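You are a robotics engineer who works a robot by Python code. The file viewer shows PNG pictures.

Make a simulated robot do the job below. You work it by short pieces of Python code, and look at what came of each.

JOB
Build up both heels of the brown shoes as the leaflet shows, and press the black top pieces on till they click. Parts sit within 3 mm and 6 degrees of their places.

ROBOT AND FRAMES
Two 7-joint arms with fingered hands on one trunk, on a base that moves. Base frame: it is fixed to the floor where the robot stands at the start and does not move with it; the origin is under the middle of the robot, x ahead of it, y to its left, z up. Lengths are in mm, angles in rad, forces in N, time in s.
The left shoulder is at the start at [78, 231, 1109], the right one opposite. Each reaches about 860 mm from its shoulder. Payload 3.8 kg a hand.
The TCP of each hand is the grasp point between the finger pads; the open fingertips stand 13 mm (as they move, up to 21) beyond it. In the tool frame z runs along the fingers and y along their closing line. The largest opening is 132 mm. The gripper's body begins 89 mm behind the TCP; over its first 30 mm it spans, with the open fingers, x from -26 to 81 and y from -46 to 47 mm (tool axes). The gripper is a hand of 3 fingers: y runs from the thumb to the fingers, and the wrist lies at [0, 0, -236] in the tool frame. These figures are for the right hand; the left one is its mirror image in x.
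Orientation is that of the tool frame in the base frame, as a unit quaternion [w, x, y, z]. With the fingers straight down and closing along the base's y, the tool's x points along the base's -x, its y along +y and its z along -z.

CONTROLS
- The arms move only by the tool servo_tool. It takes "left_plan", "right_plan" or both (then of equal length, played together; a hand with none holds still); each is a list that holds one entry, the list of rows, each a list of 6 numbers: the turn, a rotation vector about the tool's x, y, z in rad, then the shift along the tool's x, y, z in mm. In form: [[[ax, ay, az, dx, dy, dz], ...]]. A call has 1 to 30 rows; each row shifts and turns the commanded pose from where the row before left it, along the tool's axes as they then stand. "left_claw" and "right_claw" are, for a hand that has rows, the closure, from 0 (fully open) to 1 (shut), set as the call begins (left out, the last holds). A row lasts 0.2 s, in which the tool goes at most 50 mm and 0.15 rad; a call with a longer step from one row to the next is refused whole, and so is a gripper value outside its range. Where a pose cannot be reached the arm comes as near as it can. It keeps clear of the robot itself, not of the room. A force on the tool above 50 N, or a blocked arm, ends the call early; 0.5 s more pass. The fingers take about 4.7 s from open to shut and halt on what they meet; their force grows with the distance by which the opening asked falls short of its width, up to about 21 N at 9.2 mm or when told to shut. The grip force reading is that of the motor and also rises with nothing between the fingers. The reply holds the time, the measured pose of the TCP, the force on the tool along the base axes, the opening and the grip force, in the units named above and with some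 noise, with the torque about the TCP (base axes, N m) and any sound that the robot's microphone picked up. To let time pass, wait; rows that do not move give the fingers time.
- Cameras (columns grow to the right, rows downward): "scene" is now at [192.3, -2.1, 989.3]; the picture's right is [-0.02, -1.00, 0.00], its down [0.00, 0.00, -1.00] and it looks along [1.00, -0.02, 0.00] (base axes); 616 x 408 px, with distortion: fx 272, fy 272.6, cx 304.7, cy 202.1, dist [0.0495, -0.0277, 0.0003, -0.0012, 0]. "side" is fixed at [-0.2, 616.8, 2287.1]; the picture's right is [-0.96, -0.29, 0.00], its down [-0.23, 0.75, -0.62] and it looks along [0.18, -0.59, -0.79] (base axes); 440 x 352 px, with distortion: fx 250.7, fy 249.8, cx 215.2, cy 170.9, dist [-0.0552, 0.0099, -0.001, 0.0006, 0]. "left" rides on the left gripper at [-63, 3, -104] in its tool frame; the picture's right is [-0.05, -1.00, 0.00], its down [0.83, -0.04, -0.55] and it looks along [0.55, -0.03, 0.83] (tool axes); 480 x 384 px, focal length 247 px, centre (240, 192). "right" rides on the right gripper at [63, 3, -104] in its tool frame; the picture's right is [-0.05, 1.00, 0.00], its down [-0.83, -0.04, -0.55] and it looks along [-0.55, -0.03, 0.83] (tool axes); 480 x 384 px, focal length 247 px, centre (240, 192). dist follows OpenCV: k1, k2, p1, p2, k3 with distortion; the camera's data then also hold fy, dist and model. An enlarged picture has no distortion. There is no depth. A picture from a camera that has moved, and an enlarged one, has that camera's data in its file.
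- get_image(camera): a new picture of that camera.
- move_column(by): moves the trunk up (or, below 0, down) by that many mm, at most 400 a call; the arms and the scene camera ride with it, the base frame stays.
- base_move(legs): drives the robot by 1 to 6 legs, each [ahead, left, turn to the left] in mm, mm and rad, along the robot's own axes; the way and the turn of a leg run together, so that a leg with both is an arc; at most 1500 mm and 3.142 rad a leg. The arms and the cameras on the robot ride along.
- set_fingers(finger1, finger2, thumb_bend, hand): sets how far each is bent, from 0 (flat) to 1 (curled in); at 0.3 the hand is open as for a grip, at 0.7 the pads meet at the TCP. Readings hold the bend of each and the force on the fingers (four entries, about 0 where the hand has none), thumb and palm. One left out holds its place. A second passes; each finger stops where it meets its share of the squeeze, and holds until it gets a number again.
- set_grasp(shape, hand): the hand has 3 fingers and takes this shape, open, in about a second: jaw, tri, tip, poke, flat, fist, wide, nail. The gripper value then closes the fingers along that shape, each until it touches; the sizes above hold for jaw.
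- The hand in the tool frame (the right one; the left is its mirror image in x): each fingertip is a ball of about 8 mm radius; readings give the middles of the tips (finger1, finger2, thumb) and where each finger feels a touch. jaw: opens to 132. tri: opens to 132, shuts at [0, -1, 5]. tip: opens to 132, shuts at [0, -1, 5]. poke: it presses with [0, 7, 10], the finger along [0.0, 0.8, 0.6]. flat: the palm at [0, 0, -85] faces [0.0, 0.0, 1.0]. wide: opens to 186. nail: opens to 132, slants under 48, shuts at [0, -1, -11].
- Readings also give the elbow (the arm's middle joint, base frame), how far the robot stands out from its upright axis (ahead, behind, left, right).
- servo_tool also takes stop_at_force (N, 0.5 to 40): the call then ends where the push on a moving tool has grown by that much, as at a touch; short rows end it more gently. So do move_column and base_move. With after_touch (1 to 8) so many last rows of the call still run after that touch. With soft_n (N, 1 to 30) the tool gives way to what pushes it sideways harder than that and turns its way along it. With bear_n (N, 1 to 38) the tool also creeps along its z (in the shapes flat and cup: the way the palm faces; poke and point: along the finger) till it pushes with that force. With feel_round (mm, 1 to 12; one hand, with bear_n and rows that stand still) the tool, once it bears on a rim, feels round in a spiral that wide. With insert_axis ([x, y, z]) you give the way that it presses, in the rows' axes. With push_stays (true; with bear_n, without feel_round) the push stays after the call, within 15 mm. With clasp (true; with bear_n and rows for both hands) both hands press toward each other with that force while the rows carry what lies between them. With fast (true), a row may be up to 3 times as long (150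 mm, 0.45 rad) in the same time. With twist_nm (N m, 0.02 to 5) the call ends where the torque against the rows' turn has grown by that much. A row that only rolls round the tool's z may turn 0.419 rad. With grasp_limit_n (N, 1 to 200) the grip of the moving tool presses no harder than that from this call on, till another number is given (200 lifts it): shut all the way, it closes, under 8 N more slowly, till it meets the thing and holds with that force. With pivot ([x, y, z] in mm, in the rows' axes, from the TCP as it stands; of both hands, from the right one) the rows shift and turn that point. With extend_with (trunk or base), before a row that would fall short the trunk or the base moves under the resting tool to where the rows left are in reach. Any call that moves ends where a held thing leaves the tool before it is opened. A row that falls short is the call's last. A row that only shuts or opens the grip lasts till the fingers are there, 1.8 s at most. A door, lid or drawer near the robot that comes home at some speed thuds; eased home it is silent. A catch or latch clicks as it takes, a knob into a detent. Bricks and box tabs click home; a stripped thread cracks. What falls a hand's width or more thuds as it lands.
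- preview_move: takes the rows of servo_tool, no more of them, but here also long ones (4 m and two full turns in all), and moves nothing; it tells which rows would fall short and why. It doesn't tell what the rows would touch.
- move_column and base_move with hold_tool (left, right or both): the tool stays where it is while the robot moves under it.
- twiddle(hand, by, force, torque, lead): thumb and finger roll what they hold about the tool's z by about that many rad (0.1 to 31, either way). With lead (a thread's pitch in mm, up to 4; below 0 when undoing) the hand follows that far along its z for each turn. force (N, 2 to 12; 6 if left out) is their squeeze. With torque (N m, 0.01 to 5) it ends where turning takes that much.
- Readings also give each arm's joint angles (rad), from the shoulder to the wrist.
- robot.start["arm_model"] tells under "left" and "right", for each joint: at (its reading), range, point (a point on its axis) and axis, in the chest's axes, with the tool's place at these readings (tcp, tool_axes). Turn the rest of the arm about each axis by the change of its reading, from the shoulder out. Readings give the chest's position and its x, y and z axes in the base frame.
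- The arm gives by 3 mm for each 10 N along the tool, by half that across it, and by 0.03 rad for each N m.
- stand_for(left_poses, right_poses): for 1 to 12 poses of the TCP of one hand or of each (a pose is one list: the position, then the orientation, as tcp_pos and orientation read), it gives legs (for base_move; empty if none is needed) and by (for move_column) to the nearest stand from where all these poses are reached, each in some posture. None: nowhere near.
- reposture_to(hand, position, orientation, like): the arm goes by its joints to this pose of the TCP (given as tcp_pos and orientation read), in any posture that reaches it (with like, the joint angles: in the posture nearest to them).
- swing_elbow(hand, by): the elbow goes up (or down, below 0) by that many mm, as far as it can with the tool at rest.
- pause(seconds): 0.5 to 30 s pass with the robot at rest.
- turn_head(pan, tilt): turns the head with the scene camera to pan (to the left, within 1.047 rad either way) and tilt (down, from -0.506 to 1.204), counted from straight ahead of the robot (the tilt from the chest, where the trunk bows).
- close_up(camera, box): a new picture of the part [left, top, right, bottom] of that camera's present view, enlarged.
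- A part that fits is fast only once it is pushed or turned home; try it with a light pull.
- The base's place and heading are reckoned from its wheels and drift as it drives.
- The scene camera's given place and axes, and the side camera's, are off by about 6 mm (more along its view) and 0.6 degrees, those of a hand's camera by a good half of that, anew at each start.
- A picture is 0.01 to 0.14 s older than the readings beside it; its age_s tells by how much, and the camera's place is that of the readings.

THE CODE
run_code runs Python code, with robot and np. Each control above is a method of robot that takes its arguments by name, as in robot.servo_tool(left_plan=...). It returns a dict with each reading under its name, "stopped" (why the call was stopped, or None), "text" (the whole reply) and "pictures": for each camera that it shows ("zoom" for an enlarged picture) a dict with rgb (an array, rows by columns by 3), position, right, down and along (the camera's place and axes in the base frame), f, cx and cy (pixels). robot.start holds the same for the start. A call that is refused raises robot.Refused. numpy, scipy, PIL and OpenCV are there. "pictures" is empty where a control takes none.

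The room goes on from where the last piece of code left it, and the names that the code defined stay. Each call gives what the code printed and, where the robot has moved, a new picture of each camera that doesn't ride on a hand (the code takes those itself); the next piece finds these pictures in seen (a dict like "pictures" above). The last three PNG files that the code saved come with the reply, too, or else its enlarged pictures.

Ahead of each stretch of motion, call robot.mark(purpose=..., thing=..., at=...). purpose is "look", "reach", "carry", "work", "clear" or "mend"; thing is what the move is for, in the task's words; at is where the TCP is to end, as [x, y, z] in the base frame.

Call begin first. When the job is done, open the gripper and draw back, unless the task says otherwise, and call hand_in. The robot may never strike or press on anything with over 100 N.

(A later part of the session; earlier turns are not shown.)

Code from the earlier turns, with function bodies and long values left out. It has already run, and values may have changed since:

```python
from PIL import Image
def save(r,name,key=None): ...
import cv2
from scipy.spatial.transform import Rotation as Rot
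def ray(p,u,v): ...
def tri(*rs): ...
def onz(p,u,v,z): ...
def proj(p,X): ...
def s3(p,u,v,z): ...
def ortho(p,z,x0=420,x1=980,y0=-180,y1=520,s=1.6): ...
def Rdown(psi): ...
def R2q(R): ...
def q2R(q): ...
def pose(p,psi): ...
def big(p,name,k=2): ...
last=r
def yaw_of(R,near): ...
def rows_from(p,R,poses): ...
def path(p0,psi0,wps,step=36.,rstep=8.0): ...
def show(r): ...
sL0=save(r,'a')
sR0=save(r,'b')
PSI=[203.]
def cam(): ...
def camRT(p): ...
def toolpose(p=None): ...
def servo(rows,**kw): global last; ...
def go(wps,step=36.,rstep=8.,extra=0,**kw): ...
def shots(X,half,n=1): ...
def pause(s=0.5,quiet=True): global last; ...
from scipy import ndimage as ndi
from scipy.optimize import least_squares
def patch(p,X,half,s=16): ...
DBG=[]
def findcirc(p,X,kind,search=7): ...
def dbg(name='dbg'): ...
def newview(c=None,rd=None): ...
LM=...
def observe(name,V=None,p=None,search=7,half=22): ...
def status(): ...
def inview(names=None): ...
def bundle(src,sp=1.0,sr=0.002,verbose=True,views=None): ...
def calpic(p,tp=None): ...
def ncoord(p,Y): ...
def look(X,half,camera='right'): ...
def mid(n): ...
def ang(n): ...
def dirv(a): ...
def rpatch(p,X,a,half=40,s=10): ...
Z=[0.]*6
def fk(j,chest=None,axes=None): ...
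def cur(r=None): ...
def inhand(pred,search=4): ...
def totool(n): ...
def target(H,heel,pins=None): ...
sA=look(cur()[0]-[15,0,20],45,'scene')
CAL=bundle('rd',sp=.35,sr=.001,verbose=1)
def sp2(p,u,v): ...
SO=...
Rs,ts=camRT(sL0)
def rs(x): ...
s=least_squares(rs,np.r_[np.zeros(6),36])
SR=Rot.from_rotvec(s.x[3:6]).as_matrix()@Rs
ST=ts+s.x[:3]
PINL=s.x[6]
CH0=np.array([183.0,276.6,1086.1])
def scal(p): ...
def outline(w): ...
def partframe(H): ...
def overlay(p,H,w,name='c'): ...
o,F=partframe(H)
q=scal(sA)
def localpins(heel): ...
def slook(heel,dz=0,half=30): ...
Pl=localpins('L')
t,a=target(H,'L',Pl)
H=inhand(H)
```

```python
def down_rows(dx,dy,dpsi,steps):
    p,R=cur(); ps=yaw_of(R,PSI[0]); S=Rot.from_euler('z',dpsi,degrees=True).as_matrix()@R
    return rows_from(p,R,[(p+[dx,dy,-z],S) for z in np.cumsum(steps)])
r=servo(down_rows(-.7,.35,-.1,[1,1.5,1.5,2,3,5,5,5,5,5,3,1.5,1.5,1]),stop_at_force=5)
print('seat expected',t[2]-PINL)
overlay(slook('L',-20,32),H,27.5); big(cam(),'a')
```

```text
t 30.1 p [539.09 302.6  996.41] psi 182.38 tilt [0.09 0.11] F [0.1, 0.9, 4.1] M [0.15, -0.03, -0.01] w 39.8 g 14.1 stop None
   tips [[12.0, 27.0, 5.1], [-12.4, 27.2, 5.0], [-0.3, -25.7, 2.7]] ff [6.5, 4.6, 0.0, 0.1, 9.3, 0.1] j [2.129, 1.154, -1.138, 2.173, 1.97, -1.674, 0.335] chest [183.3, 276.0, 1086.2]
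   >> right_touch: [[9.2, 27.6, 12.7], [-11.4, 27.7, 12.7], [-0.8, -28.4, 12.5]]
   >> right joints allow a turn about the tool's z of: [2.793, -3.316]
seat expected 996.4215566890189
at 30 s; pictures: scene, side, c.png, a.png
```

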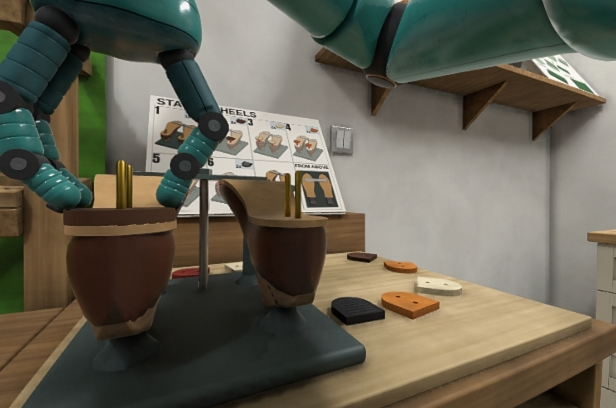

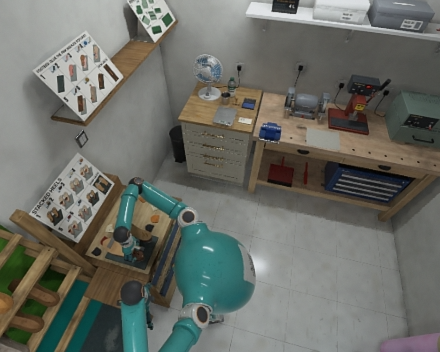

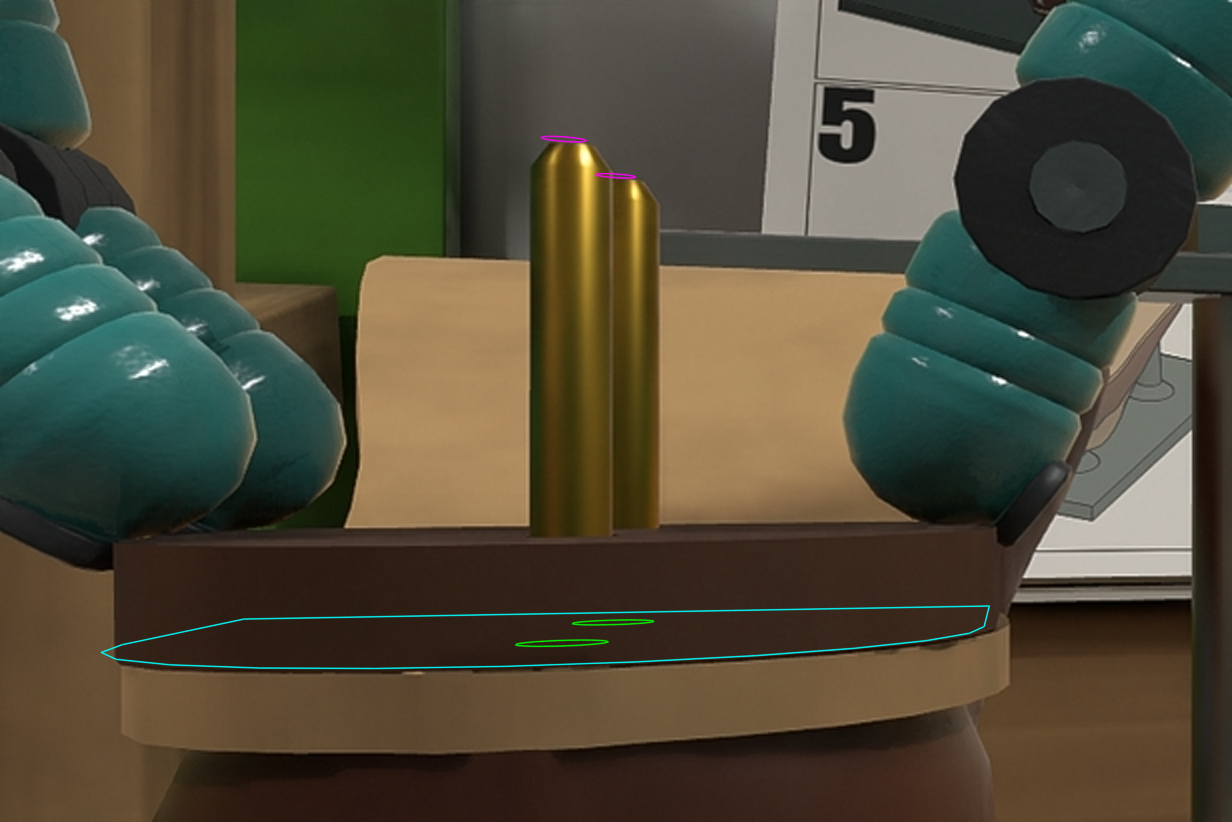

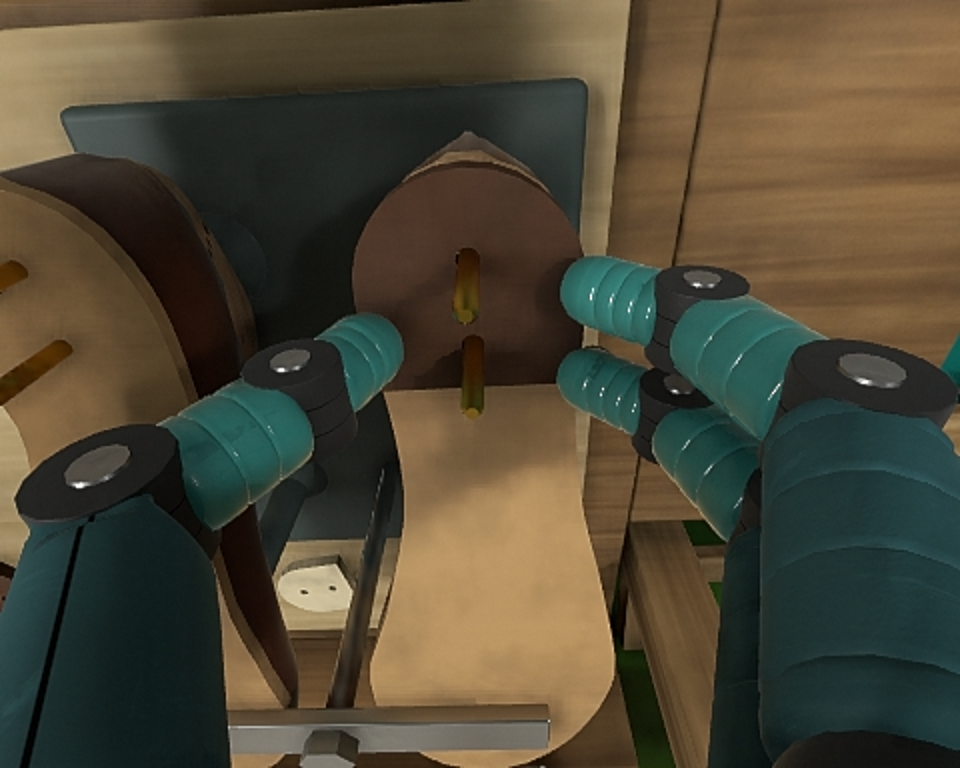

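```python
def claw(w): return float((132-w)/133.)
def release(w,z=1042):
    p,R=cur(); ps=yaw_of(R,PSI[0])
    robot.mark(purpose='clear',thing='heel lift',at=[float(p[0]),float(p[1]),z])
    return servo([Z]+rows_from(p,R,path(p,ps,[(p[0],p[1],z,ps)],18)),right_claw=claw(w))
newview(); observe('L',search=3); 
release(72)
g=mid('br2')+7*dirv(ang('br2')); a=ang('br2')+180
robot.mark(purpose='reach',thing='second brown heel lift',at=[float(g[0]),float(g[1]),886])
r=go([(590,220,1058,150),(690,80,1045,90),(g[0]-8,g[1]+10,945,a+4),(g[0],g[1],908,a)],extra=2)
newview(); observe('br2'); dbg(); big(cam(),'a')
```

```text
L0 [ 521.75  301.31 1013.78] score 0.75 r 1.35 | L1 [ 543.72  302.12 1013.78] score 0.79 r 1.35 | sp 21.98 ang 2.12
t 32.0 p [ 538.77  301.96 1040.32] psi 182.41 tilt [-0.07 -0.46] F [0.6, -0.1, -0.7] M [0.01, -0.01, 0.02] w 73.4 g 0.1 stop None
   tips [[12.0, 44.4, 6.5], [-11.6, 44.7, 6.0], [-0.8, -46.6, 4.0]] ff [0.1, 0.0, 0.0, 0.0, 0.0, 0.0] j [2.203, 1.145, -1.093, 2.094, 2.061, -1.761, 0.318] chest [183.3, 276.1, 1086.2]
   >> right joints allow a turn about the tool's z of: [2.793, -3.316]
t 36.5 p [801.23 -58.57 905.06] psi 37.22 tilt [-0.09  0.12] F [-1.0, 0.2, 1.2] M [-0.02, -0.03, 0.01] w 73.4 g 0.0 stop None
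   tips [[12.0, 44.4, 6.5], [-11.6, 44.7, 6.0], [-0.8, -46.6, 4.0]] ff [0.0, 0.0, 0.0, 0.0, 0.1, 0.0] j [1.798, 1.796, -1.471, 1.442, 1.845, -1.456, 1.368] chest [183.0, 276.8, 1087.3]
   >> right_mean force: [0.09, 0.25, -0.42]
   >> right joints allow a turn about the tool's z of: [1.571, -4.363]
br20 [814.49 -49.98 880.56] score 0.84 r 2.80 | br21 [796.9  -63.44 880.56] score 0.84 r 2.80 | sp 22.14 ang -142.58
at 36 s; pictures: scene, side, dbg.png, a.png
```

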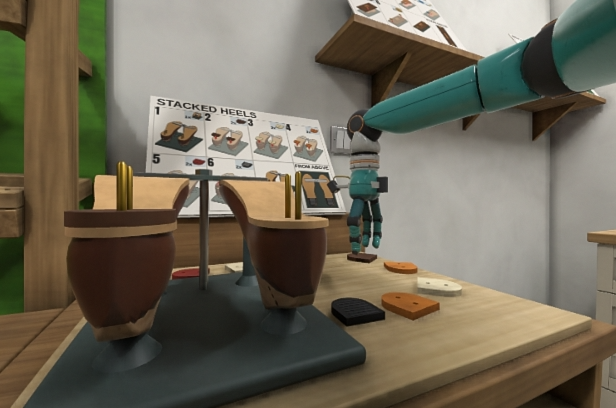

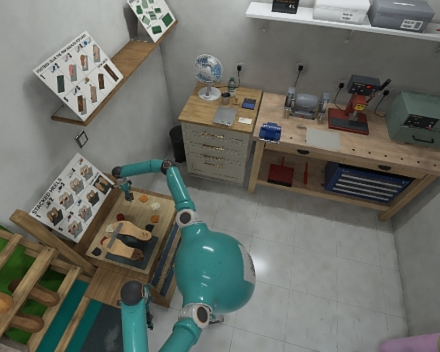

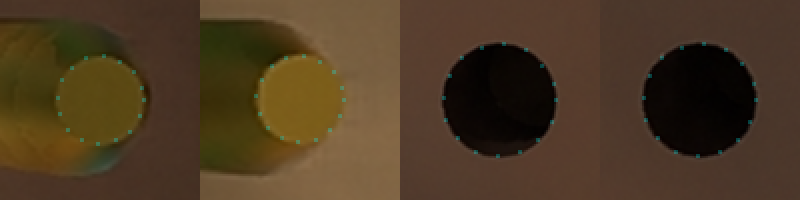

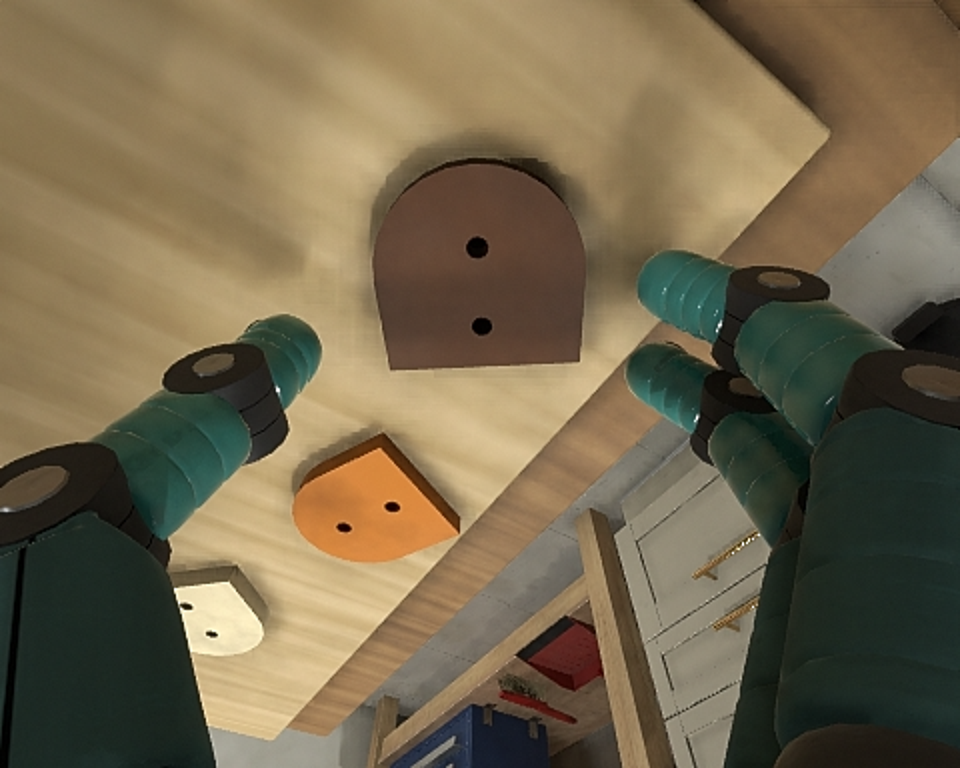

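```python
observe('or2'); DBG.clear()
def grasp(n,off,dpsi,w,lim=14,o=None):
    if o is None: o=observe(n,V={'obs':{}}); DBG.clear()
    d=o[1]-o[0]; f=np.degrees(np.arctan2(d[1],d[0])); assert abs(np.linalg.norm(d)-22)<.6
    g=(o[0]+o[1])/2+off*dirv(f); p,R=cur(); S=Rdown(f+dpsi)
    assert np.linalg.norm((g-p)[:2])<6
    n1=max(1,int(np.ceil((p[2]-890)/5))); poses=[]
    for i in range(1,n1+1):
        k=min(1,i/2); poses.append((np.r_[p[:2]+k*(g-p)[:2],p[2]+(890-p[2])*i/n1],S))
    poses+=[(np.r_[g[:2],z],S) for z in (888.5,887,885.5,884,882.5)]
    servo(rows_from(p,R,poses),stop_at_force=2.5,right_claw=claw(w))
    assert cur()[0][2]<888.5
    servo([Z]*6,right_claw=1.0,grasp_limit_n=lim,bear_n=2)
    t,R=cur(); return np.array([R.T@(x-t) for x in o])
def carry(H0,heel,via,thing,side=24,near=180):
    Hn=H0.copy(); Hn[:,2]=11
    t,a=target(Hn,heel); a+=360*round((near-a)/360)
    robot.mark(purpose='carry',thing=thing,at=[float(t[0]),float(t[1]),float(t[2]-PINL+8*STACK[heel])])
    p,R=cur(); ps=yaw_of(R,PSI[0]); e=t+Rdown(a)@np.array(side if np.ndim(side) else [-36,-side,0])+[0,0,11]
    poses=path(p,ps,[(p[0],p[1],p[2]+24,ps)],8.1)+path(p+[0,0,24],ps,list(via)+[(e[0],e[1],e[2],a)])
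    rows=rows_from(p,R,poses)+[Z]*2
    tx=robot.preview_move(right_plan=[rows[:30]])['text']; assert tx.startswith('every'),tx
    if len(rows)>30: servo(rows[:3]); rows=rows[3:]
    servo(rows); return Hn
STACK={'L':1,'R':0}
H0=inhand(grasp('br2',7,180,67))
H=inhand(carry(H0,'R',[(770,-30,985,58),(640,100,1052,135)],'second brown heel lift'))
newview(); observe('R'); dbg(); big(cam(),'a'); overlay(slook('R',10,40),H,27.5)
```

```text
or20 [699.   -68.39 880.56] score 0.89 r 2.80 | or21 [719.03 -77.83 880.56] score 0.90 r 2.80 | sp 22.14 ang -25.22
br20 [814.49 -49.98 880.56] score 0.84 r 2.80 | br21 [796.9  -63.44 880.56] score 0.84 r 2.80 | sp 22.14 ang -142.58
t 38.9 p [798.49 -61.06 886.23] psi 37.69 tilt [-0.13  0.02] F [-0.6, 0.4, 0.8] M [0.0, -0.02, -0.01] w 67.8 g 0.0 stop stopped in row 9 (right hand): the force on the tool changed by as much as was asked; the commanded pose now lies on the row's line, as far along as the tool got
   tips [[11.6, 42.7, 5.6], [-11.6, 42.0, 4.9], [-0.6, -43.1, 4.3]] ff [0.3, 0.1, 0.1, 0.0, 0.0, 0.0] j [1.759, 1.799, -1.484, 1.461, 1.847, -1.403, 1.361] chest [183.1, 276.8, 1087.3]
   >> right joints allow a turn about the tool's z of: [1.571, -4.363]
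   >> stopped in row 9 (right hand): the force on the tool changed by as much as was asked; the commanded pose now lies on the row's line, as far along as the tool got
t 41.6 p [798.45 -60.52 886.71] psi 37.70 tilt [-0.09  0.1 ] F [1.1, 0.2, 1.9] M [0.01, -0.03, -0.01] w 49.8 g 8.8 stop None
   tips [[12.1, 34.6, 5.2], [-12.6, 33.1, 5.2], [0.2, -32.2, 4.0]] ff [3.6, 3.6, 0.1, 0.0, 7.3, 0.0] j [1.758, 1.799, -1.482, 1.461, 1.848, -1.403, 1.361] chest [182.9, 276.9, 1087.3]
   >> right_mean force: [-0.49, 0.49, 2.34]
   >> right_touch: [[11.0, 29.0, 7.1], [-10.7, 28.2, 6.6], [-0.4, -27.9, 7.1]]
   >> right joints allow a turn about the tool's z of: [1.571, -4.363]
in hand [19.43  0.41  5.69] [-2.57  0.22  5.69] scores 0.84 0.84  at fixed depth [19.27  0.4   6.14] [-2.83  0.2   6.15]
t 46.5 p [ 582.26  167.67 1043.56] psi 182.58 tilt [-0.22  0.01] F [0.5, -0.1, 0.7] M [0.01, -0.01, 0.0] w 40.5 g 13.3 stop None
   tips [[12.2, 28.8, 4.0], [-11.8, 28.6, 5.0], [-0.2, -28.6, 3.8]] ff [5.6, 5.7, 0.0, 0.0, 12.1, 0.1] j [2.11, 1.635, -1.068, 2.204, 2.115, -1.789, -0.066] chest [183.2, 276.7, 1087.0]
   >> right_mean force: [0.03, 0.79, -0.36]
   >> right_touch: [[10.7, 24.0, 7.5], [-11.2, 23.3, 6.9], [-3.0, -30.3, 13.7]]
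   >> right joints allow a turn about the tool's z of: [3.142, -2.967]
in hand [19.65 -3.75  8.64] [-2.34 -4.    8.64] scores 0.74 0.59  at fixed depth [18.84 -3.93 11.  ] [-3.65 -4.18 11.  ]
R0 [ 525.82  190.64 1013.79] score 0.67 r 1.35 | R1 [ 547.95  191.52 1013.78] score 0.73 r 1.35 | sp 22.15 ang 2.27
at 47 s; pictures: scene, side, dbg.png, a.png, c.png
```

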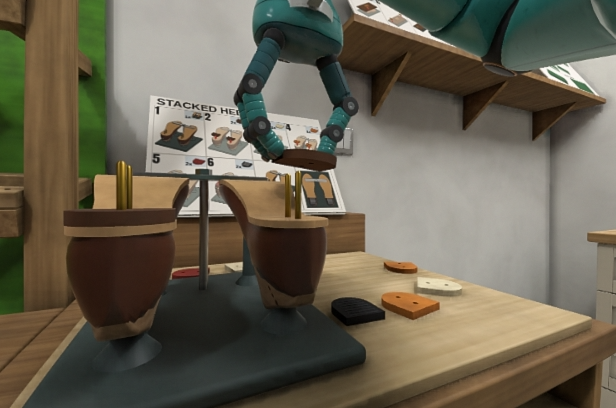

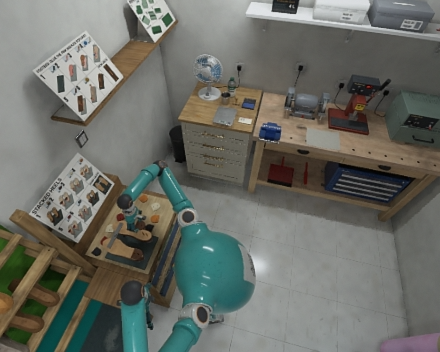

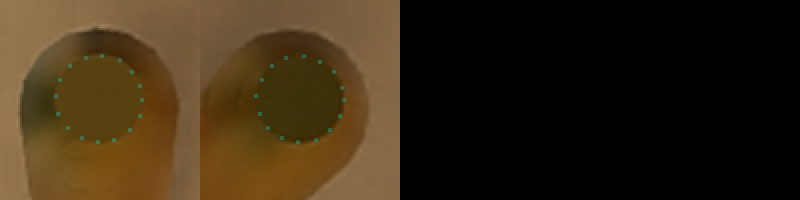

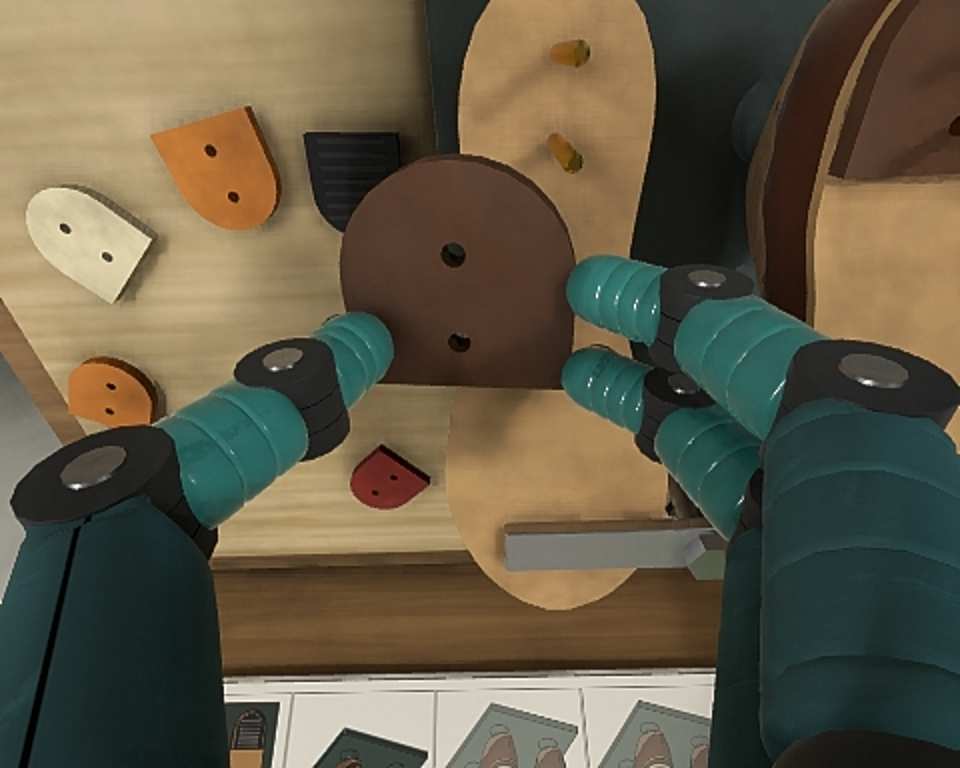

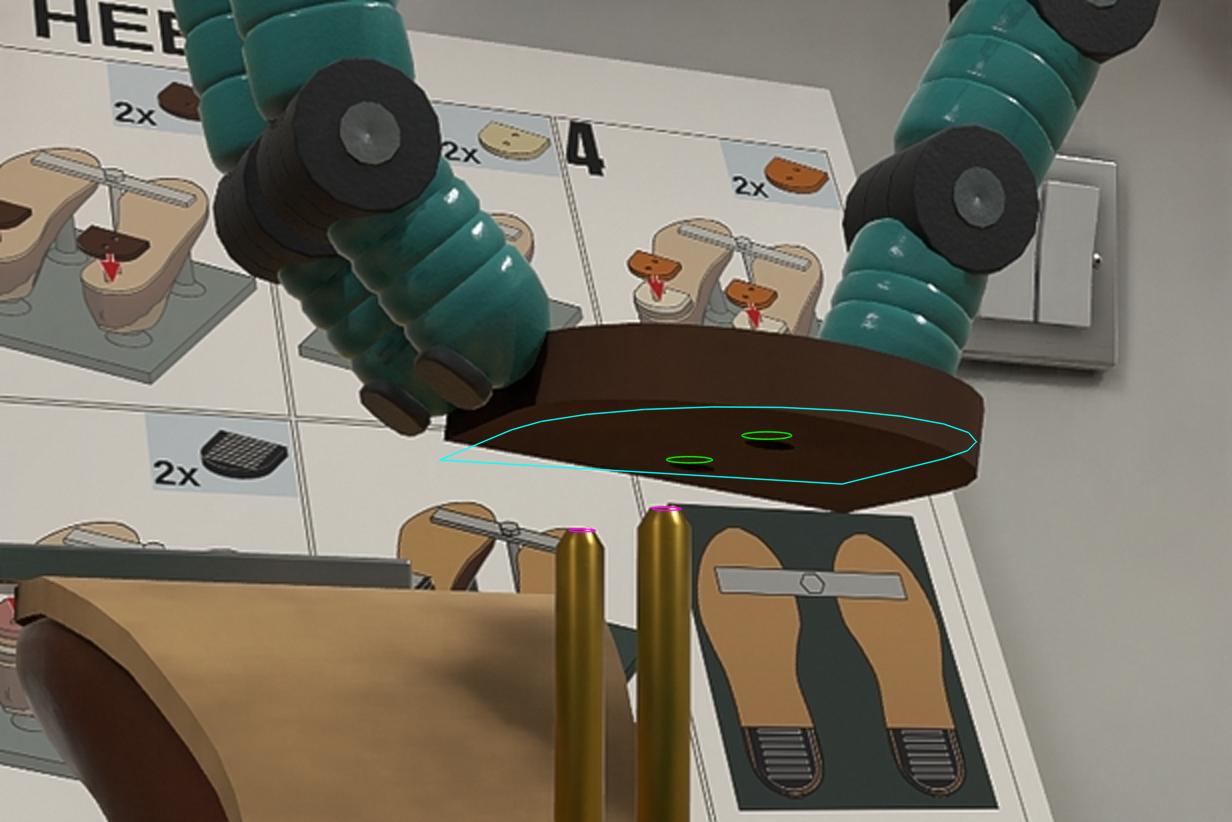

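```python
def sil_samples(w,C,th=8.):
    O=outline(w)[:-1]; n=len(O); E=[]; vis=[]
    for i in range(n):
        a,b=O[i],O[(i+1)%n]; nn=np.array([(b-a)[1],-(b-a)[0]]); v=(C[:2]-a)@nn>0; vis.append(v)
        if v!=(C[2]>0): E.append((np.r_[a,0],np.r_[b,0]))
        if v!=(C[2]<-th): E.append((np.r_[a,-th],np.r_[b,-th]))
    for i in range(n):
        if vis[i]!=vis[i-1]: E.append((np.r_[O[i],0],np.r_[O[i],-th]))
    X=[];T=[]
    for a,b in E:
        L=np.linalg.norm(b-a); m=max(2,int(L/1.2))
        for s in np.linspace(1/L,1-1/L,m): X.append(a+(b-a)*s);T.append((b-a)/L)
    return np.array(X),np.array(T)
def edge_search(p,Xw,Tw,ctr,rng):
    uv=proj(p,Xw); tv=proj(p,Xw+Tw*.2)-uv; tv/=np.linalg.norm(tv,axis=1)[:,None]+1e-9; nv=np.c_[tv[:,1],-tv[:,0]]
    nv*=np.sign(((uv-proj(p,ctr))*nv).sum(1))[:,None]
    ppm=p['f']/((ctr-p['position'])@p['along']); K=max(4,rng*ppm); s=np.arange(-K-3,K+3.01,.5)
    G=(uv[:,None]+s[None,:,None]*nv[:,None]).astype(np.float32)
    I=cv2.remap(p['rgb'].astype(np.float32),G[...,0],G[...,1],cv2.INTER_LINEAR,borderMode=cv2.BORDER_REPLICATE)
    D=np.linalg.norm(ndi.gaussian_filter1d(np.sqrt(I+4),1.5,axis=1,order=1),axis=2); D[:,:6]=0;D[:,-6:]=0
    k=(D*np.exp(-.5*(s/K)**2)).argmax(1); r=np.arange(len(k)); k=np.clip(k,6,len(s)-7)
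    teal=lambda c:(c[:,1]>c[:,0]*1.35+4)&(c[:,2]>c[:,0]*1.25+4)
    Hh,Ww=p['rgb'].shape[:2]
    ok=(D[r,k]>.12)&~teal(I[r,k-6])&~teal(I[r,k+6])&(uv>4).all(1)&(uv[:,0]<Ww-4)&(uv[:,1]<Hh-4)
    return uv+s[k][:,None]*nv,nv,ok,ppm
def H2pose(H,roll=0.):
    x=(H[1]-H[0])/np.linalg.norm(H[1]-H[0]); z=np.array([0,0,-1.]); z=z-x*(x@z); z/=np.linalg.norm(z)
    return H.mean(0),Rot.from_euler('x',roll,degrees=True).as_matrix()@np.c_[x,np.cross(z,x),z]
def fitpart(o0,F0,w,pics,holes=None,ranges=(3,2,1.2,.7,.5),flat=False,name='b'):
    """o0,F0 in the base frame; pics: calibrated pictures, the hand's first"""
    x=np.zeros(9)
    def ps(x): return o0+x[:3],Rot.from_rotvec(x[3:6]).as_matrix()@F0
    for rng in ranges:
        o,F=ps(x); M=[]
        for i,p in enumerate(pics):
            oo=o+(x[6:9] if i else 0); X,T=sil_samples(w,F.T@(p['position']-oo))
            e,nv,ok,ppm=edge_search(p,oo+X@F.T,T@F.T,oo-4*F[:,2],rng); M.append((X[ok],e[ok],nv[ok],ppm))
        def res(x):
            o,F=ps(x); out=[]
            for i,(p,(X,e,nv,ppm)) in enumerate(zip(pics,M)):
                d=((proj(p,o+(x[6:9] if i else 0)+X@F.T)-e)*nv).sum(1)/ppm; c=rng/4
                out.append(np.sign(d)*c*np.sqrt(np.log1p((d/c)**2))/.15)
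            if holes is not None: out.append((proj(pics[0],o+np.array([[-11,0,0],[11,0,0]])@F.T)-holes).ravel()/M[0][3]/.025)
            out.append(x[6:9]/.4)
            if flat: out.append(x[3:5]/.001)
            return np.concatenate(out)
        x=least_squares(res,x,x_scale=[1,1,1,.03,.03,.03,1,1,1]).x
    o,F=ps(x); ims=[]
    for i,(p,(X,e,nv,ppm)) in enumerate(zip(pics,M)):
        uv=proj(p,o+(x[6:9] if i else 0)+X@F.T); d=((uv-e)*nv).sum(1)/ppm
        print(' fit',i,len(d),'median %.2f inliers %.2f'%(np.median(abs(d)),(abs(d)<.3).mean()),end=';')
        im=cv2.resize(((p['rgb']/255.)**.7*255).astype(np.uint8),None,fx=1.5,fy=1.5,interpolation=cv2.INTER_CUBIC)
        for q,dd in zip(uv,d): cv2.circle(im,(int(round(q[0]*1.5+.25)),int(round(q[1]*1.5+.25))),1,(0,255,255) if abs(dd)<.3 else (255,0,0),-1)
        ims.append(im[:576] if im.shape[0]>=576 else np.pad(im,((0,576-im.shape[0]),(0,0),(0,0))))
    print(' scene shift',x[6:9]); Image.fromarray(np.hstack(ims)).save(name+'.png')
    return o,F
def sview(X,half):
    c=scal(seen['scene']); u,v=proj(c,X)[0]; h=max(34,half*272/((X-c['position'])@c['along'])); w=h*616/408
    return scal(robot.close_up(camera='scene',box=[max(0,int(u-w)),int(v-h),int(u+w),int(v+h)])['pictures']['zoom'])
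def held(G,w,holes=True,scene=True,**kw):
    t,R=cur(); o,F=t+R@G[0],R@G[1]; p=look(o-3*F[:,0],36); hs=None
    if holes:
        Y=[findcirc(p,o+F[:,0]*s,'hole',3) for s in (-11,11)]; DBG.clear()
        if min(y[1] for y in Y)>.4: hs=proj(p,np.array([y[0] for y in Y]))
        else: print('holes weak')
    o,F=fitpart(o,F,w,[p]+([sview(o-[0,0,6],32)] if scene else []),hs,**kw)
    G=(R.T@(o-t),R.T@F); print('held: origin',G[0],'x axis',G[1][:,0].round(3).tolist(),'tilt deg',np.degrees(G[1][:2,2])); return G
H=inhand(H)
G=held(H2pose(H,-6.5),27.5)
pause(0.5); G=held(G,27.5)
for n in ['or1','cr1','red1']: observe(n,search=9)
dbg()
```

```text
in hand [19.7  -3.74  8.53] [-2.3  -4.01  8.53] scores 0.77 0.60  at fixed depth [19.66 -3.75  8.64] [-2.36 -4.01  8.64]
 fit 0 125 median 0.01 inliers 0.97; fit 1 127 median 0.01 inliers 0.96; scene shift [-0.18 -1.2  -0.87]
held: origin [ 8.64 -3.89  8.69] x axis [-1.0, -0.013, -0.008] tilt deg [ 0.52 -6.51]
 fit 0 126 median 0.00 inliers 0.98; fit 1 125 median 0.00 inliers 0.96; scene shift [-0.22 -0.81 -0.76]
held: origin [ 8.63 -3.9   8.71] x axis [-1.0, -0.012, -0.007] tilt deg [ 0.5  -6.57]
or10 [585.23  42.9  880.57] score 0.89 r 2.80 | or11 [563.78  37.86 880.56] score 0.88 r 2.80 | sp 22.03 ang -166.76
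cr10 [600.45 -50.23 880.55] score 0.91 r 2.80 | cr11 [615.95 -34.57 880.56] score 0.91 r 2.80 | sp 22.03 ang 45.29
red10 [798.85  87.72 878.7 ] score 0.80 r 2.80 | red11 [783.11 103.41 878.7 ] score 0.80 r 2.80 | sp 22.23 ang 135.11
at 47 s; pictures: scene, side, b.png, dbg.png
```

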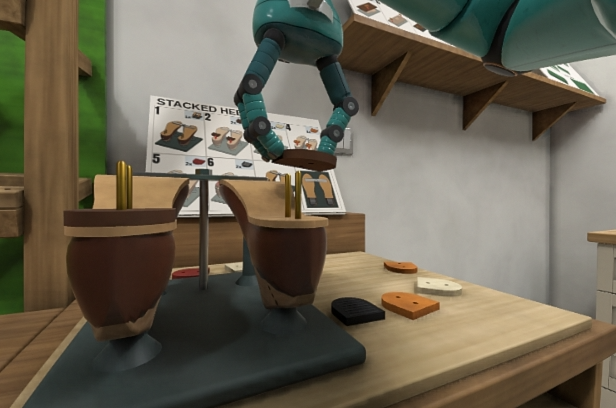

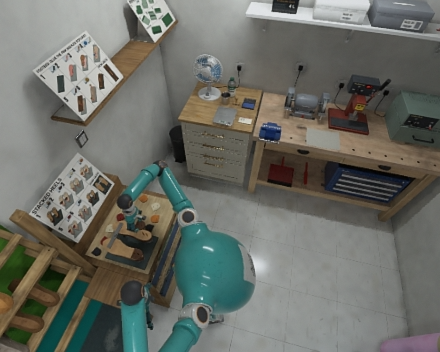

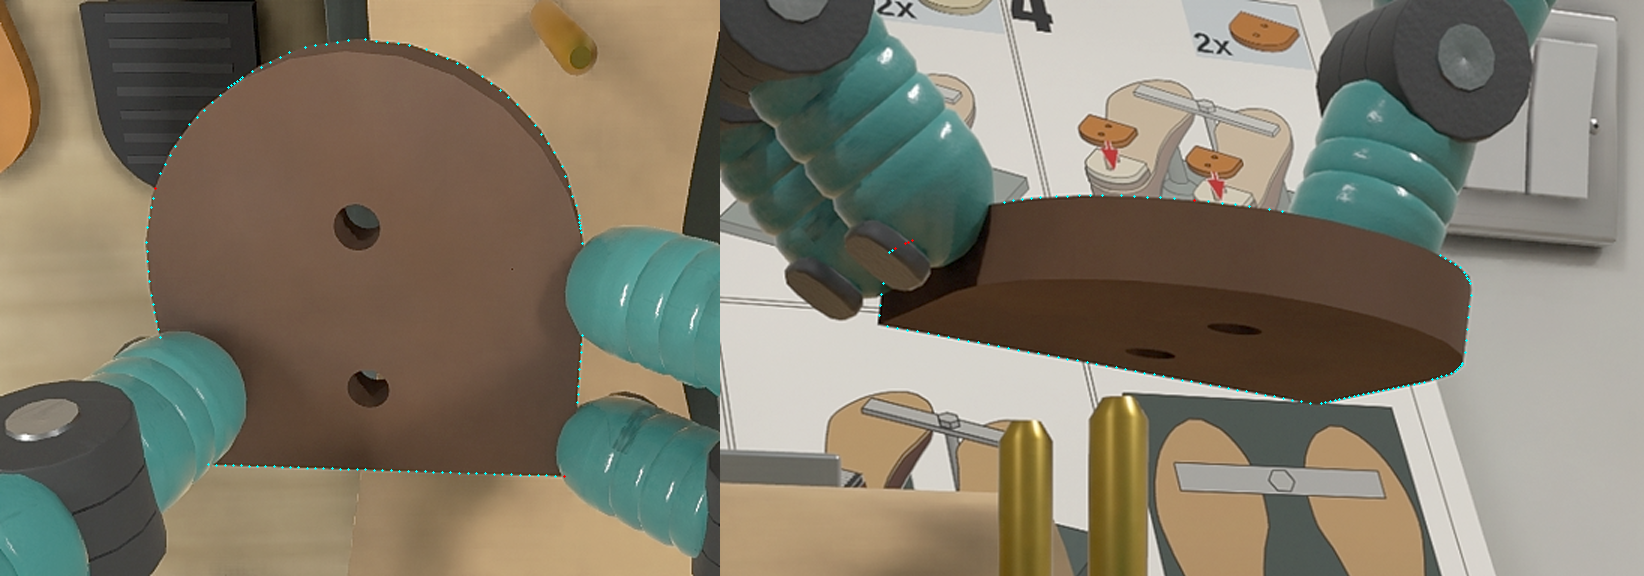

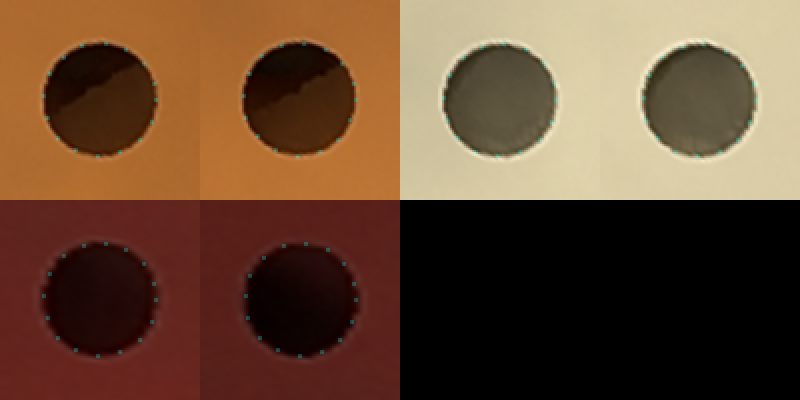

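```python
from scipy.spatial.transform import Slerp
def target6(G,P):
    d=P[1]-P[0]; F=Rot.from_euler('z',np.arctan2(d[1],d[0])).as_matrix(); R=F@G[1].T
    return (P[0]+P[1])/2+[0,0,8]-R@G[0],R
def hover(G,P,h=3.5):
    t,S=target6(G,P); p,R=cur(); sl=Slerp([0,1],Rot.from_matrix([R,S])); e=t+[0,0,h]
    poses=[(np.r_[p[:2]+k*(e-p)[:2],p[2]+kz*(e-p)[2]],sl(min(1,k*1.1)).as_matrix()) for k,kz in [(.25,.05),(.55,.2),(.8,.45),(.95,.75),(1,1)]]
    rows=rows_from(p,R,poses)+[Z]*2; tx=robot.preview_move(right_plan=[rows])['text']; assert tx.startswith('every'),tx
    servo(rows); return t,S
def pinshift(p,heel):
    v=mid(heel)-p['position']; v[2]=0; v/=np.linalg.norm(v); l=np.array([-v[1],v[0],0])
    f=np.sqrt(p['rgb'].astype(np.float32)+4); gx=np.linalg.norm(cv2.Sobel(f,cv2.CV_32F,1,0),axis=2)
    zs=np.linspace(-2.3,-min(12,PINL-8*STACK[heel]-.8),8); ss=np.arange(-2,2,.02); sc=[]
    base=np.array([LM[heel+i]+l*e*2.5+[0,0,z] for i in '01' for e in (-1,1) for z in zs])
    for s in ss:
        uv=proj(p,base+l*s); sc.append(np.sqrt(ndi.map_coordinates(gx,[uv[:,1],uv[:,0]],order=1)).sum())
    return ss[np.argmax(sc)],l,v
def check(G,w,heel,P,holes=True):
    G=held(G,w,holes=holes,ranges=(1.5,1,.7,.5)); t,R=cur(); o,F=t+R@G[0],R@G[1]; b=o-8*F[:,2]
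    e=(P[0]+P[1])/2-b; d=P[1]-P[0]; da=np.degrees(np.arctan2(d[1],d[0])-np.arctan2(F[1,0],F[0,0]))
    p=sview(mid(heel),30); o2,F2=fitpart(o,F,w,[p],ranges=(2,1.2,.7,.5),name='c'); s,l,v=pinshift(p,heel)
    e2=mid(heel)+l*s-(o2-8*F2[:,2])
    print('by joints: move',e,'across %.2f along %.2f turn %.2f'%(e@l,e@v,da),'tilt',np.degrees(F[:2,2]))
    print('by head camera: across %.2f along %.2f z %.2f turn %.2f (pin shift %.2f)'%(e2@l,e2@v,e2[2],ang(heel)-np.degrees(np.arctan2(F2[1,0],F2[0,0])),s),'tilt',np.degrees(F2[:2,2]))
    c=l*(e2@l)+v*(e@v); return G,(c[0],c[1],da),-e[2]
Pl=localpins('R'); t,S=hover(G,Pl); G,corr,h=check(G,27.5,'R',Pl); print(corr,h)
```

```text
R0 [ 526.01  190.29 1013.79] score 0.70 r 1.35 | R1 [ 548.12  191.15 1013.78] score 0.72 r 1.35 | sp 22.13 ang 2.21
local pins - map [0.6  0.93 0.77]
t 48.5 p [ 544.38  194.43 1032.11] psi 182.94 tilt [ 0.17 -6.45] F [-0.7, 0.1, -0.4] M [0.01, 0.01, 0.01] w 40.5 g 14.8 stop None
   tips [[12.2, 28.8, 4.0], [-11.8, 28.6, 5.0], [-0.2, -28.6, 3.8]] ff [5.7, 5.8, 0.1, 0.1, 12.2, 0.0] j [2.182, 1.449, -1.117, 2.267, 2.138, -1.824, 0.168] chest [181.5, 274.9, 1086.9]
   >> right_mean force: [0.24, 0.15, 0.15]
   >> right_touch: [[10.8, 23.1, 7.3], [-10.5, 23.8, 6.8], [-3.4, -31.5, 13.7]]
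   >> right joints allow a turn about the tool's z of: [2.967, -3.142]
 fit 0 124 median 0.10 inliers 0.96; fit 1 118 median 0.00 inliers 0.97; scene shift [-0.49 -1.26 -1.27]
held: origin [ 8.63 -3.93  8.59] x axis [-1.0, -0.013, -0.007] tilt deg [ 0.49 -6.51]
 fit 0 118 median 0.01 inliers 0.99; scene shift [0. 0. 0.]
by joints: move [ 0.96  1.46 -1.49] across 1.69 along 0.43 turn -0.03 tilt [-0.33 -0.08]
by head camera: across -0.01 along 0.09 z -1.01 turn 0.00 (pin shift -2.00) tilt [-0.34 -0.1 ]
(np.float64(0.4072316132025247), np.float64(-0.15109792118501802), np.float64(-0.032500259978840984)) 1.4930793834438418
at 49 s; pictures: scene, side, b.png, c.png
```

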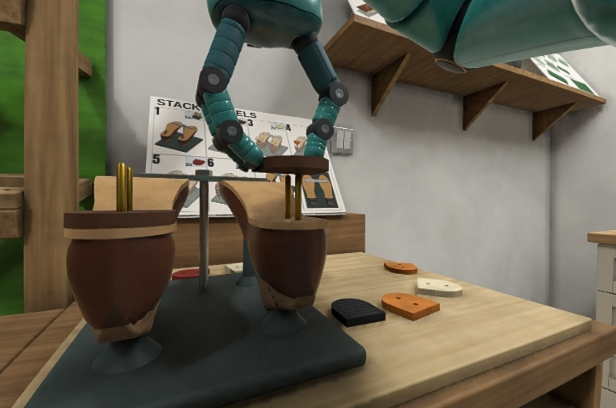

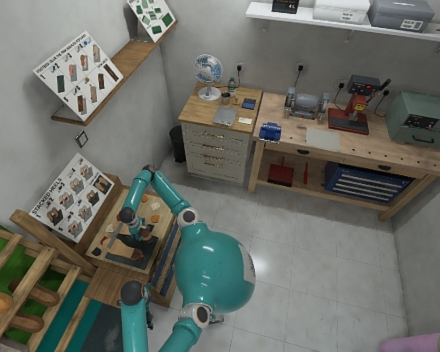

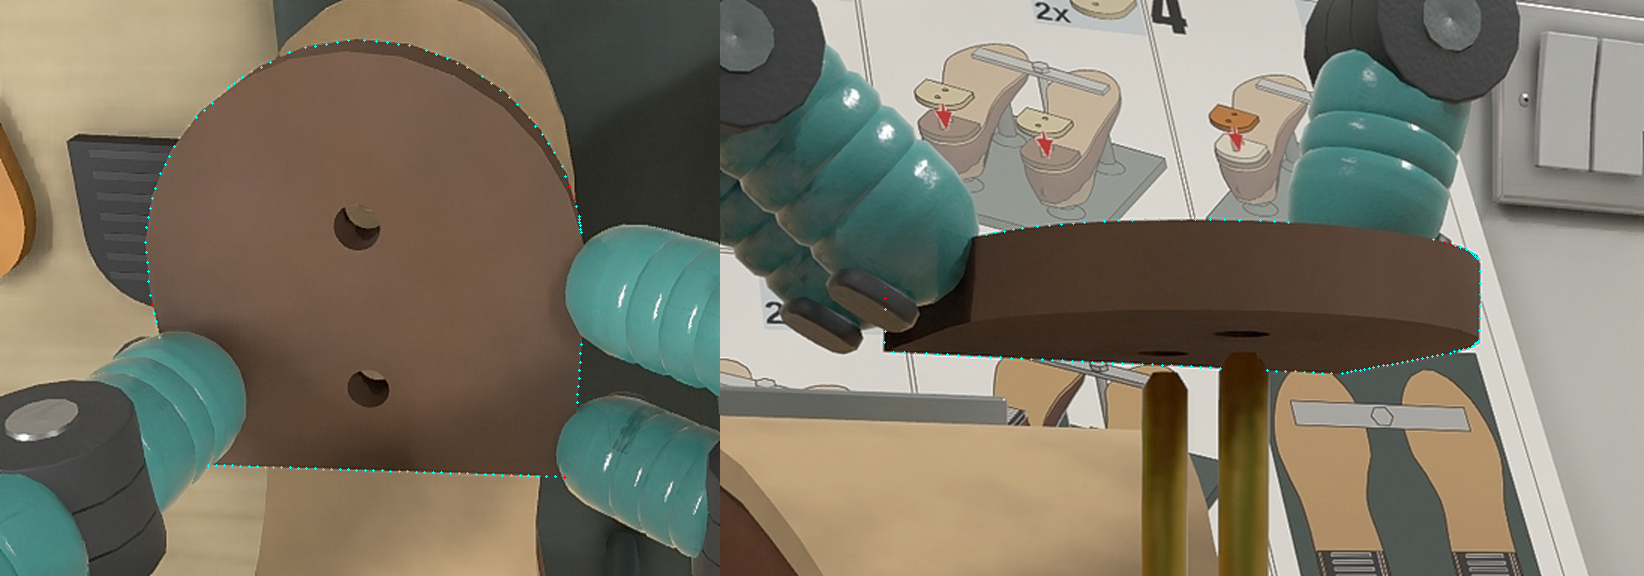

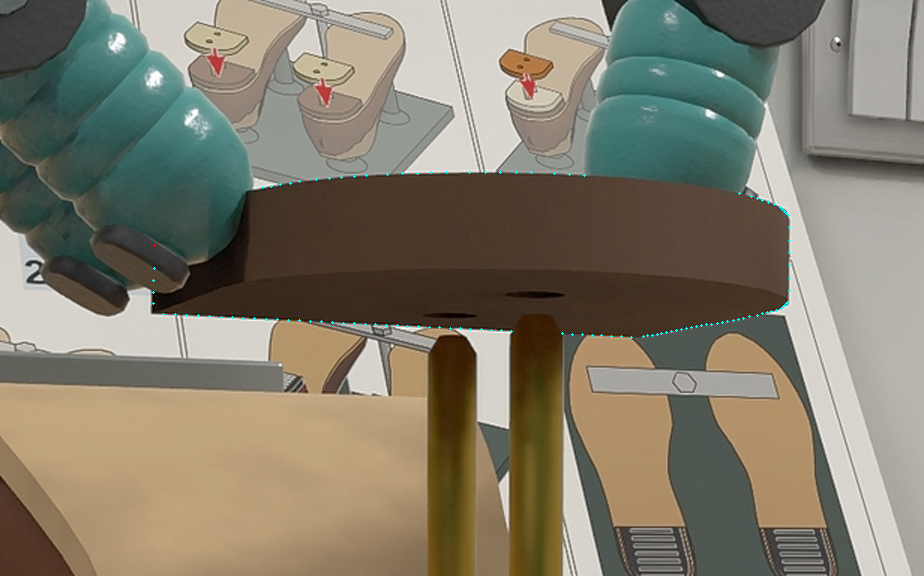

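```python
print(seen['scene']['position'],last['robot x, y, heading'],last['right_tcp_pos'],last['chest axes'])
def insert(heel,corr,h):
    D=h+PINL-8*STACK[heel]+1.2; st=[min(1.5,h/2),1.5,1.5]; rem=D-sum(st)-3
    if rem>0: n=int(np.ceil(rem/5)); st+=[rem/n]*n+[1.5,1.5]
    else: st+=[(rem+3)/2]*2
    z0=cur()[0][2]; servo(down_rows(*corr,st)+[Z],stop_at_force=6); print('went down %.1f of %.1f'%(z0-cur()[0][2],D-1.2))
    big(sview(mid(heel)-[0,0,18],32),'c'); return z0-cur()[0][2]-(D-1.2)
insert('R',(-.3,.1,0),2.5); big(cam(),'a')
```

```text
[325.2 262.9 991.2] [146.5, 262.2, 0.404] [544.2, 195.0, 1033.0] [[0.831, 0.3553, -0.428], [-0.3931, 0.9195, 0.0], [0.3935, 0.1682, 0.9038]]
t 51.3 p [542.8  194.49 992.99] psi 183.19 tilt [ 0.22 -6.51] F [-0.3, 0.0, 3.0] M [-0.1, 0.01, -0.02] w 40.3 g 14.0 stop None
   tips [[12.2, 28.8, 4.0], [-11.8, 28.6, 5.0], [-0.2, -28.6, 3.8]] ff [6.2, 6.1, 0.1, 0.1, 13.4, 0.1] j [2.098, 1.452, -1.143, 2.339, 2.051, -1.749, 0.183] chest [181.3, 274.9, 1087.0]
   >> right_touch: [[10.7, 24.5, 6.4], [-10.8, 23.2, 7.8], [-4.1, -31.0, 14.4]]
   >> right joints allow a turn about the tool's z of: [2.793, -3.316]
went down 39.1 of 39.0
at 51 s; pictures: scene, side, c.png, a.png
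```

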